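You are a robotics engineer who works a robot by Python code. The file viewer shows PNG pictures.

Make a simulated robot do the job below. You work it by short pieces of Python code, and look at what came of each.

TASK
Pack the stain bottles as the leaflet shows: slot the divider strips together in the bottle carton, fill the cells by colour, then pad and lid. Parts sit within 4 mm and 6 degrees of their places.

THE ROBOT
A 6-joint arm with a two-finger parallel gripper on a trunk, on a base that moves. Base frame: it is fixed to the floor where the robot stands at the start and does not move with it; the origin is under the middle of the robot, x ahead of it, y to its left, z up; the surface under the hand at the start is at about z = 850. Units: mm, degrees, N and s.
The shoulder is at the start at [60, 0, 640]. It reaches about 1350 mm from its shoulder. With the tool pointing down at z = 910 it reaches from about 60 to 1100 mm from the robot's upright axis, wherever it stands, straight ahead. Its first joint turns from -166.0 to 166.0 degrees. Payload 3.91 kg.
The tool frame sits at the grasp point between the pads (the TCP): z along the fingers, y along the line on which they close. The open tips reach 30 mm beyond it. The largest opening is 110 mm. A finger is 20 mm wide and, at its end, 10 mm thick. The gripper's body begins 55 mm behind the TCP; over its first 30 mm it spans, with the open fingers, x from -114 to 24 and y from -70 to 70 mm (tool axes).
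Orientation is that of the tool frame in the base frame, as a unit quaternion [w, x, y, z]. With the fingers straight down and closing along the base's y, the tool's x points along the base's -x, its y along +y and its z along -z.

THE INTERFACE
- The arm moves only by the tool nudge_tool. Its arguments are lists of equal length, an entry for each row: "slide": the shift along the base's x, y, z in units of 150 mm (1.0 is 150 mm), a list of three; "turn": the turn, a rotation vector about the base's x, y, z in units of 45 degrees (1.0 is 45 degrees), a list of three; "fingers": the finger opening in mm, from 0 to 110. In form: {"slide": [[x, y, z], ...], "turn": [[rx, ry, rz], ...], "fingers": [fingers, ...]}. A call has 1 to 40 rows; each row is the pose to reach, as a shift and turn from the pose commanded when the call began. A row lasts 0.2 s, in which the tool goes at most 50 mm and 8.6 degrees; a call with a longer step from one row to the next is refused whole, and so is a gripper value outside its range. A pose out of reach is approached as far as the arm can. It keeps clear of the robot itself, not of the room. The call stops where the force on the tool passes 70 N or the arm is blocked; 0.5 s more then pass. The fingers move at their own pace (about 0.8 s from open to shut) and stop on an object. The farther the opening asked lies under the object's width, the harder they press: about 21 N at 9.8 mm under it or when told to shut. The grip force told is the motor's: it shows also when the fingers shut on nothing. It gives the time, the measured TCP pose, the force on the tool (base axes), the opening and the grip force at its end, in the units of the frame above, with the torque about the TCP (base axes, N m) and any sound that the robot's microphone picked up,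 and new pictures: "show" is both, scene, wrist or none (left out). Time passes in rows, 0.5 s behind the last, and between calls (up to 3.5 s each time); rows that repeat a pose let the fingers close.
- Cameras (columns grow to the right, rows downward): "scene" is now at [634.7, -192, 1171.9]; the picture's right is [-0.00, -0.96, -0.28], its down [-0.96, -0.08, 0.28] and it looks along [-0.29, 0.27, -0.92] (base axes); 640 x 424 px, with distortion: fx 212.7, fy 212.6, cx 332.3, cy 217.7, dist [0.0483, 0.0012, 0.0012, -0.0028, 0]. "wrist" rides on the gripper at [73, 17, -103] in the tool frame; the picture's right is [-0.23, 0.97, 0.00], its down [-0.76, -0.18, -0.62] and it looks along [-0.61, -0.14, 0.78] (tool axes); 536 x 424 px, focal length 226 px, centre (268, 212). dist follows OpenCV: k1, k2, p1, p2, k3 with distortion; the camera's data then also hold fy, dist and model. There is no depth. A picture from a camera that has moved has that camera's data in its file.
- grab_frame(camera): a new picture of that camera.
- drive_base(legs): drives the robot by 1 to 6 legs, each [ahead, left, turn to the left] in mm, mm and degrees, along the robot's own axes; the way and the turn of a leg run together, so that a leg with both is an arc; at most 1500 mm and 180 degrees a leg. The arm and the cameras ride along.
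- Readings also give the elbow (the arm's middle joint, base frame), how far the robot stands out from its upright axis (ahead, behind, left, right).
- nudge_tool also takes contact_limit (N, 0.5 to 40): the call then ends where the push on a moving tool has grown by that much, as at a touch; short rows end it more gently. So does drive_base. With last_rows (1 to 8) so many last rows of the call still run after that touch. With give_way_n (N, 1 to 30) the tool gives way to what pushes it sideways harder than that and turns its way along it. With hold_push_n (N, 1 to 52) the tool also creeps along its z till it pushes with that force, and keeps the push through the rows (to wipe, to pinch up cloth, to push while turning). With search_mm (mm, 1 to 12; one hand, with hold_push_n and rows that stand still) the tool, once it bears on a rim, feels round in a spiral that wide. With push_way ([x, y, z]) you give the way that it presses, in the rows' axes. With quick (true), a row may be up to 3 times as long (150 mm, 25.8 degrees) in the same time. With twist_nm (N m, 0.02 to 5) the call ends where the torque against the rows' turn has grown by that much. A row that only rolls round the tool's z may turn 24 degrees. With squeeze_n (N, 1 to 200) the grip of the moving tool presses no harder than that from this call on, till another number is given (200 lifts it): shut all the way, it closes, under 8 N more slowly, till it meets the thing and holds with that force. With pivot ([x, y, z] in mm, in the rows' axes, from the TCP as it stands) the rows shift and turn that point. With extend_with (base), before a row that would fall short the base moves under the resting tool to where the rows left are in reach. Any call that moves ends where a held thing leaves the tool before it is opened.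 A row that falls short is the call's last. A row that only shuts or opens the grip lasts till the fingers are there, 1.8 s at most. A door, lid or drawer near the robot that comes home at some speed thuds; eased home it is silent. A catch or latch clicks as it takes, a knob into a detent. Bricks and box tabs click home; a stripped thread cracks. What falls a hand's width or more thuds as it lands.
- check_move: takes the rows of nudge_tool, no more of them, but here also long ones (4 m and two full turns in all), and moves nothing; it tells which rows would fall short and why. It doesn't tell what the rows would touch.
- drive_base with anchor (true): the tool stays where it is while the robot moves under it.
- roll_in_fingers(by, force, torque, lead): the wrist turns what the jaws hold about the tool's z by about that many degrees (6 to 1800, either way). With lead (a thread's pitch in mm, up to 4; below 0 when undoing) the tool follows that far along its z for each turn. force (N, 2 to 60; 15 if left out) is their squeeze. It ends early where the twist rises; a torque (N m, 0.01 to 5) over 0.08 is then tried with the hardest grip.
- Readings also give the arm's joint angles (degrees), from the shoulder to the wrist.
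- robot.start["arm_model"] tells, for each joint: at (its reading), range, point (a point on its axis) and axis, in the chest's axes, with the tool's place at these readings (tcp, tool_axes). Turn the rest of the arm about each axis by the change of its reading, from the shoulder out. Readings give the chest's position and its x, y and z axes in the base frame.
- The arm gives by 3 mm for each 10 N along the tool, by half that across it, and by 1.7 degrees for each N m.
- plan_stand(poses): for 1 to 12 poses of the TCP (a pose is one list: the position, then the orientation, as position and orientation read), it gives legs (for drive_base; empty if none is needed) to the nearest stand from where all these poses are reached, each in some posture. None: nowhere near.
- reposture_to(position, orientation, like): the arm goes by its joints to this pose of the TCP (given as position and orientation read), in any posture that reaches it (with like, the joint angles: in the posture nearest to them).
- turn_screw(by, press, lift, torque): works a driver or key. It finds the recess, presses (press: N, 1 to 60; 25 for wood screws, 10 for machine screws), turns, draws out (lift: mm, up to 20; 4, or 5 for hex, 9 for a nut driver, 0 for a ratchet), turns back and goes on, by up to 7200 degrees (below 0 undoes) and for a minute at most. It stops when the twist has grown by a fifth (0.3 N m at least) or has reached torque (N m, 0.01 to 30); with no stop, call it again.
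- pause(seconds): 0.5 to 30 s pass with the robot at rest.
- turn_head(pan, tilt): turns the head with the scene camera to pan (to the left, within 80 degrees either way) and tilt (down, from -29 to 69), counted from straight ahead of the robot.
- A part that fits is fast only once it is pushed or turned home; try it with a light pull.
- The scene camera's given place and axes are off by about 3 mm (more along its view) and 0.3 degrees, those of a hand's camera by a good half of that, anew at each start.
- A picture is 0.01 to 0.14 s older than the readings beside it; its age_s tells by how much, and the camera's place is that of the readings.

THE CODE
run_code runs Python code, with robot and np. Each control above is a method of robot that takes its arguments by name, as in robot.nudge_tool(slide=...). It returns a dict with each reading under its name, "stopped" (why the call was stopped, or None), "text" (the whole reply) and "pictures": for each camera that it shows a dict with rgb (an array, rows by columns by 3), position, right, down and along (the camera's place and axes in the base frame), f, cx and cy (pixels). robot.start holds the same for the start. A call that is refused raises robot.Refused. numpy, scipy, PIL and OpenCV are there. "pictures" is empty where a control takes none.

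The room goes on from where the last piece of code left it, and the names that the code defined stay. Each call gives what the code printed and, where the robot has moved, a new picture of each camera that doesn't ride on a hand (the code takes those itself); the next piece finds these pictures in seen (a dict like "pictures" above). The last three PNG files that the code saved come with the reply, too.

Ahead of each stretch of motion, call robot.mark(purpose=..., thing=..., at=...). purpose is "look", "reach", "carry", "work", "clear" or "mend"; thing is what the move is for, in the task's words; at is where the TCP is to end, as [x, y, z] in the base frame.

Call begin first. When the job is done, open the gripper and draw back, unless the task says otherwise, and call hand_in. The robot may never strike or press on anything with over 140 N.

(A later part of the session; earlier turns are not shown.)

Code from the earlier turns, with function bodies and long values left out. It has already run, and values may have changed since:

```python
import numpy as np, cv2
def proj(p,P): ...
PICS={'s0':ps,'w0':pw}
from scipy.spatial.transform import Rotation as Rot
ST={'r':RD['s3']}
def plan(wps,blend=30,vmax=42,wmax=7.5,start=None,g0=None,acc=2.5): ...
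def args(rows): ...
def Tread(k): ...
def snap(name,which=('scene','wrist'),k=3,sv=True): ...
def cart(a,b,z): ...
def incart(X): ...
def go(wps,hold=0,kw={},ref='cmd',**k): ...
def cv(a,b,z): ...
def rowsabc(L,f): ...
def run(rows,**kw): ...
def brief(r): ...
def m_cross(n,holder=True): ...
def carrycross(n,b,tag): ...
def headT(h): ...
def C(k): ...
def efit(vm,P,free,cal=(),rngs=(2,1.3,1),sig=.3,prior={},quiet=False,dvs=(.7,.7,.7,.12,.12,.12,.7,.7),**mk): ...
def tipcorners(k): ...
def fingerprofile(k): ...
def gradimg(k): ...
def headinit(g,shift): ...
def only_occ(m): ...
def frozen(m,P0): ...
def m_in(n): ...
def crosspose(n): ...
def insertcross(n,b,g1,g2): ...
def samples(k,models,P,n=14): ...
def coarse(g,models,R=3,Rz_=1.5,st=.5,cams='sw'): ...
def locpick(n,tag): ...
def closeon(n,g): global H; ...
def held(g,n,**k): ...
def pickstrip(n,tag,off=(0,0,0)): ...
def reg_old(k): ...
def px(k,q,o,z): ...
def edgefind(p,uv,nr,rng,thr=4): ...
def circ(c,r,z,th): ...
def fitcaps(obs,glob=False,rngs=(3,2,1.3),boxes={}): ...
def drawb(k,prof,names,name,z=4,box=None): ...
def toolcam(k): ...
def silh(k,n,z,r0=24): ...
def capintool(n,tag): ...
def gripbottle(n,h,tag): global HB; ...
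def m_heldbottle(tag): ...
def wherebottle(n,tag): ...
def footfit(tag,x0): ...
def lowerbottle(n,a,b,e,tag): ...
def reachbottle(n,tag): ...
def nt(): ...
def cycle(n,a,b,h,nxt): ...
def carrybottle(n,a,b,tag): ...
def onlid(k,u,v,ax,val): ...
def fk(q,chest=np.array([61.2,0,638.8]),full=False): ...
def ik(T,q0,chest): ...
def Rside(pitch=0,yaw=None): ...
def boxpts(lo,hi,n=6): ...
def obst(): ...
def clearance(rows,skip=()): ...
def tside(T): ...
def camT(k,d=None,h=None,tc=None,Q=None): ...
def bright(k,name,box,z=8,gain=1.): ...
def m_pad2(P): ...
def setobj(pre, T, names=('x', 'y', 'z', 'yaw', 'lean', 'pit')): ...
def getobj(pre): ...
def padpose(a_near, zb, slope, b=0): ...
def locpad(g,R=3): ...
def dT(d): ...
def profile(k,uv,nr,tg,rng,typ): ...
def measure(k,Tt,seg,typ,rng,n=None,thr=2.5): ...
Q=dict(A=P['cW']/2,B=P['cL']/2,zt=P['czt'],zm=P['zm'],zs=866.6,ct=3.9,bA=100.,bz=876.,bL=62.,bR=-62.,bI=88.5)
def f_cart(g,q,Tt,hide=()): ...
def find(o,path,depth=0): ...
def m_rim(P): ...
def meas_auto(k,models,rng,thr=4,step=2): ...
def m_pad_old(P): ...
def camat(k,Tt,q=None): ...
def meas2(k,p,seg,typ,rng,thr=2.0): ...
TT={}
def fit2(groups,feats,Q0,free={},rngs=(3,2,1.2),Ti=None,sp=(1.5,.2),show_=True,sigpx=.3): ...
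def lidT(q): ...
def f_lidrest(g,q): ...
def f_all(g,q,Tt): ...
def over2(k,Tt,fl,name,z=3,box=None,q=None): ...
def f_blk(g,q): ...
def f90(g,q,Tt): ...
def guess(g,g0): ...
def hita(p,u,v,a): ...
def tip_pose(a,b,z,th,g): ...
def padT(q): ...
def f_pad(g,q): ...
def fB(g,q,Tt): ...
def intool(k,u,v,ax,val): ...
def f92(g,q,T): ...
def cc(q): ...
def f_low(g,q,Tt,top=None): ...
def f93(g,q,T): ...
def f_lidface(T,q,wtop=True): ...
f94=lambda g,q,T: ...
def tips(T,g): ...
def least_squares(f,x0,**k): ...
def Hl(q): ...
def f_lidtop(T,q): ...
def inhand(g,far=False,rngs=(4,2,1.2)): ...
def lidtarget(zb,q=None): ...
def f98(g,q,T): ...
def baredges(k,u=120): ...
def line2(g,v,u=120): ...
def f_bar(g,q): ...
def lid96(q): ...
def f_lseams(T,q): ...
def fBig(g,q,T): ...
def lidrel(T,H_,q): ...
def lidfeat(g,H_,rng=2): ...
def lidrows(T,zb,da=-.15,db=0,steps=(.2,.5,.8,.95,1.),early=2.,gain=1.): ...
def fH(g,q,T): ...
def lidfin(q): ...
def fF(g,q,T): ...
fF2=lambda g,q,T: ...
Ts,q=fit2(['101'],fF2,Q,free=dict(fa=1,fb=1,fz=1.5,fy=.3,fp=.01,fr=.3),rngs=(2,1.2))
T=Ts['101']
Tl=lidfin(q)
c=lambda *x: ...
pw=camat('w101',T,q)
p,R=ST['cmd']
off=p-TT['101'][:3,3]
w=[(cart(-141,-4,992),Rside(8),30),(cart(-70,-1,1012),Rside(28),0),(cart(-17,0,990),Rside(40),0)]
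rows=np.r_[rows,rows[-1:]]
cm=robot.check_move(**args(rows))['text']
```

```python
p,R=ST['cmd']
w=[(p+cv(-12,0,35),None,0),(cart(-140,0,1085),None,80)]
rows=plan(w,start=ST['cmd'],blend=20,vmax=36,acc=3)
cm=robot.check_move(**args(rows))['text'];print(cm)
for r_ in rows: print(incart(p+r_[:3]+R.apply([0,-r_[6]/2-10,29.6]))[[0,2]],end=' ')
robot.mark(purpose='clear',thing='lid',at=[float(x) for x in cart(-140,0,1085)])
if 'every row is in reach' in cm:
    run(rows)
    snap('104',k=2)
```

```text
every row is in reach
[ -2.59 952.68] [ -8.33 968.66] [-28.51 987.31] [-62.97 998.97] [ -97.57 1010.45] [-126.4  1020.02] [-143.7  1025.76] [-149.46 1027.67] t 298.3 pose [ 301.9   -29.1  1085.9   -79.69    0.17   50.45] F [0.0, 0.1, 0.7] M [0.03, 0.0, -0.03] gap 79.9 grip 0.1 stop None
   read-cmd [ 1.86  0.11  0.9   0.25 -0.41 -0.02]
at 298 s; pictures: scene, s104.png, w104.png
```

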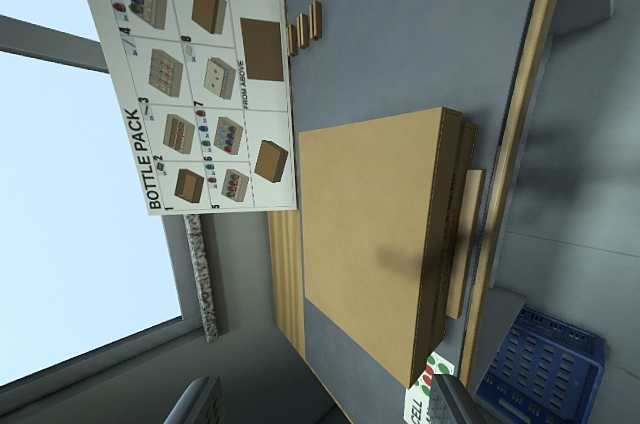

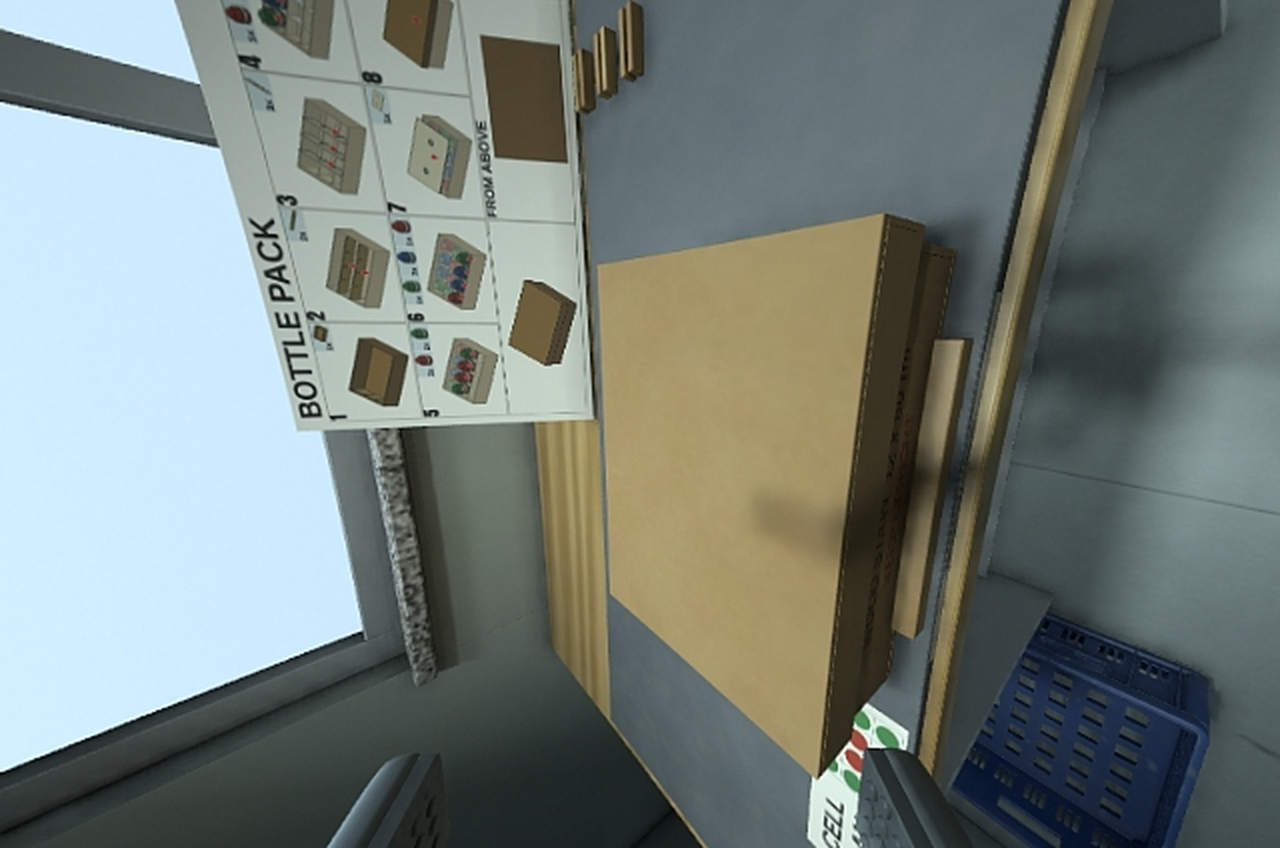

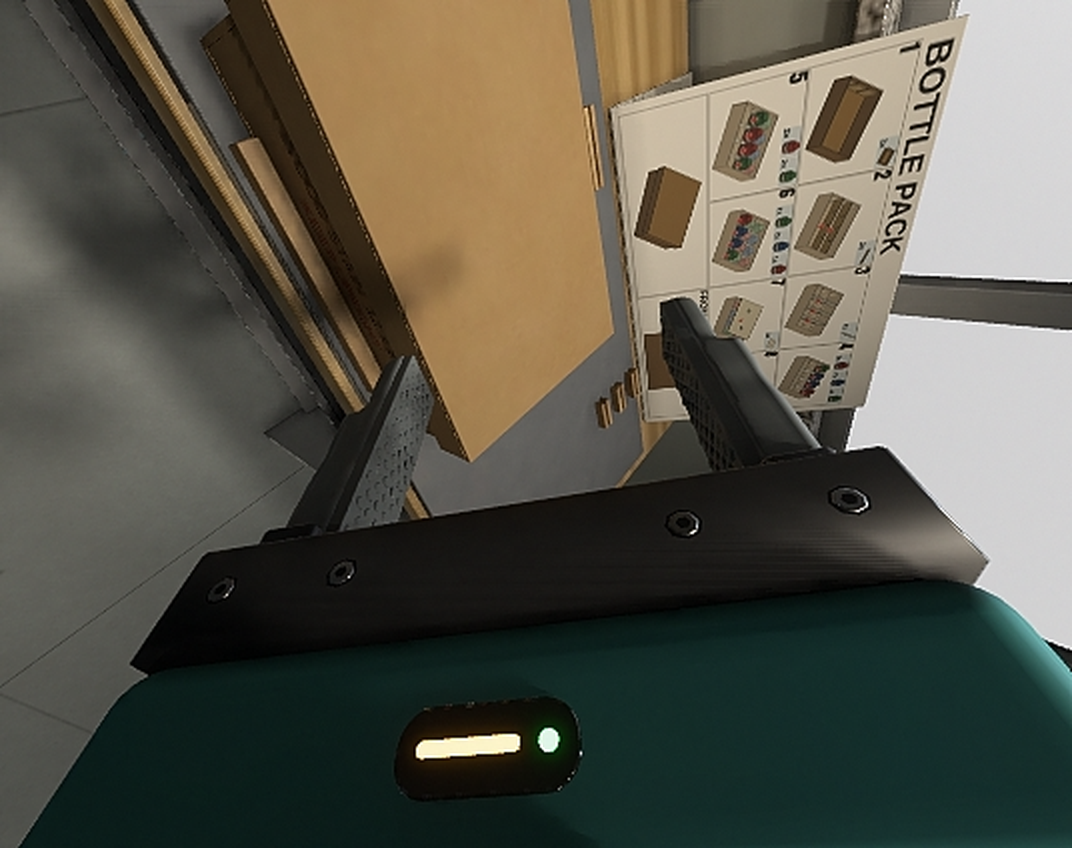

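```python
def fE(g,q,T):
    Tl=lidfin(q);c=lambda *x:Tl[:3,:3]@np.array(x,float)+Tl[:3,3];A,B=q['lA'],q['lB'];k=cc(q);a,b,zm=q['A'],q['B'],q['zm']
    L=[('R','s',c(-A+4,-B,0),c(A-4,-B,0),'s'),('F','s',c(A,-B+4,0),c(A,B-4,0),'s'),('L','s',c(-A+4,B,0),c(A-4,B,0),'s'),('N','s',c(-A,-B+4,0),c(-A,B-4,0),'s'),
       ('Rw','w',c(-A+4,-B,0),c(A-4,-B,0),'s'),('Fw','w',c(A,-B+4,0),c(A,-30,0),'s'),('Fw2','w',c(A,50,0),c(A,B-4,0),'s'),('Nw','w',c(-A,0,0),c(-A,B-4,0),'s'),
       ('bot','s',k(-a,-b+3,zm),k(-a,-84,zm),'s'),('botw','w',k(-a,84,zm),k(-a,b-3,zm),'s'),('corw','w',k(-a,b,zm+2),k(-a,b,900),'s'),('cor','s',k(-a,-b,zm+2),k(-a,-b,895),'s')]
    return L+f_blk(g,q)
TT['104']=Tread('s104')
Ts,q=fit2(['104'],fE,Q,free=dict(fa=1,fb=1,fz=2,fy=.5,fp=1,fr=1),rngs=(3,2,1.2))
over2('s104',Ts['104'],fE('104',q,None),'a.png',3,(270,80,520,410),q)
```

```text
s104 R n27 0.05/0.09; s104 F n31 0.07/0.13; s104 L n26 -0.03/0.11; s104 N n52 -0.02/0.06; w104 Rw n19 -0.07/0.03; w104 Fw n11 -0.02/0.05; w104 Fw2 n10 -0.04/0.05; w104 Nw n30 0.03/0.04; s104 bot n8 0.33/0.12; w104 botw n9 0.18/0.14; w104 corw n4 0.21/0.17; s104 cor n3 0.02/0.09; s104 bTs n17 -0.20/0.20; w104 bTw n21 -0.18/0.04; s104 bBs n14 -0.14/0.20; w104 bBw n19 -0.20/0.05; s104 bRs n0 0.00/0.00; w104 bLw n1 -0.19/0.00
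104 true [-138.37   -0.67 1084.63    0.17   39.53    0.19] read [-138.15   -0.22 1085.9     0.12   39.55    0.22] sd(tool) [0.65 0.7  0.67 0.17 0.15 0.1 ]
fa 0.48(0.35), fb -0.22(0.26), fz -30.21(0.72), fy -0.38(0.13), fp -0.01(0.20), fr 0.00(0.20)
at 298 s; pictures: a.png
```

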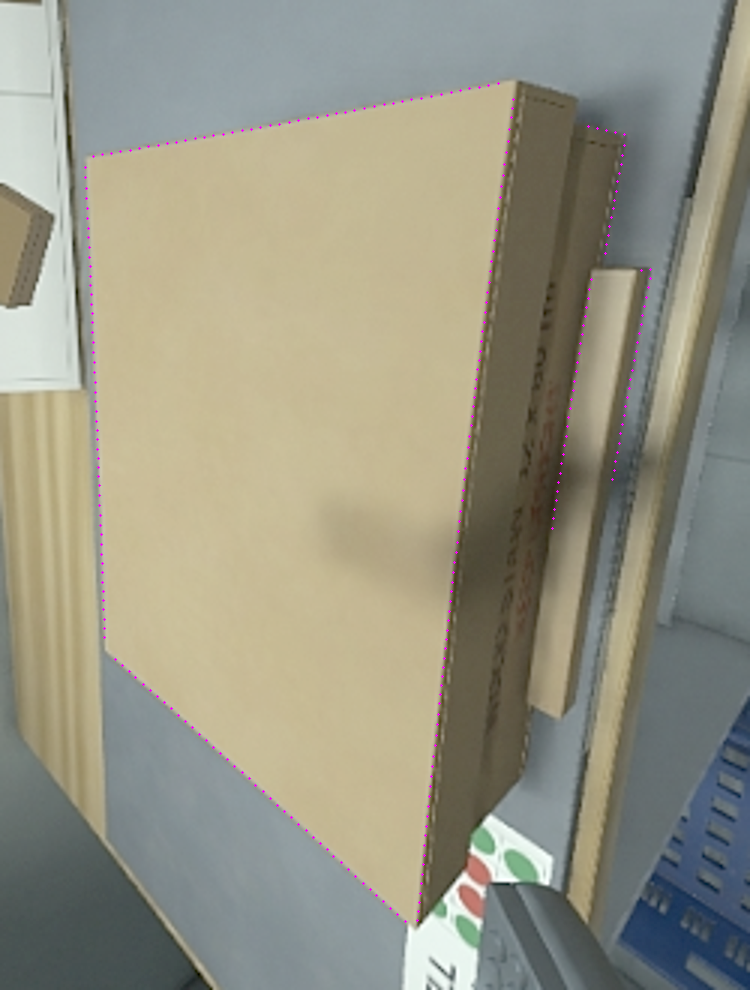

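Request:
hand_in()

```text
Handed in.
```

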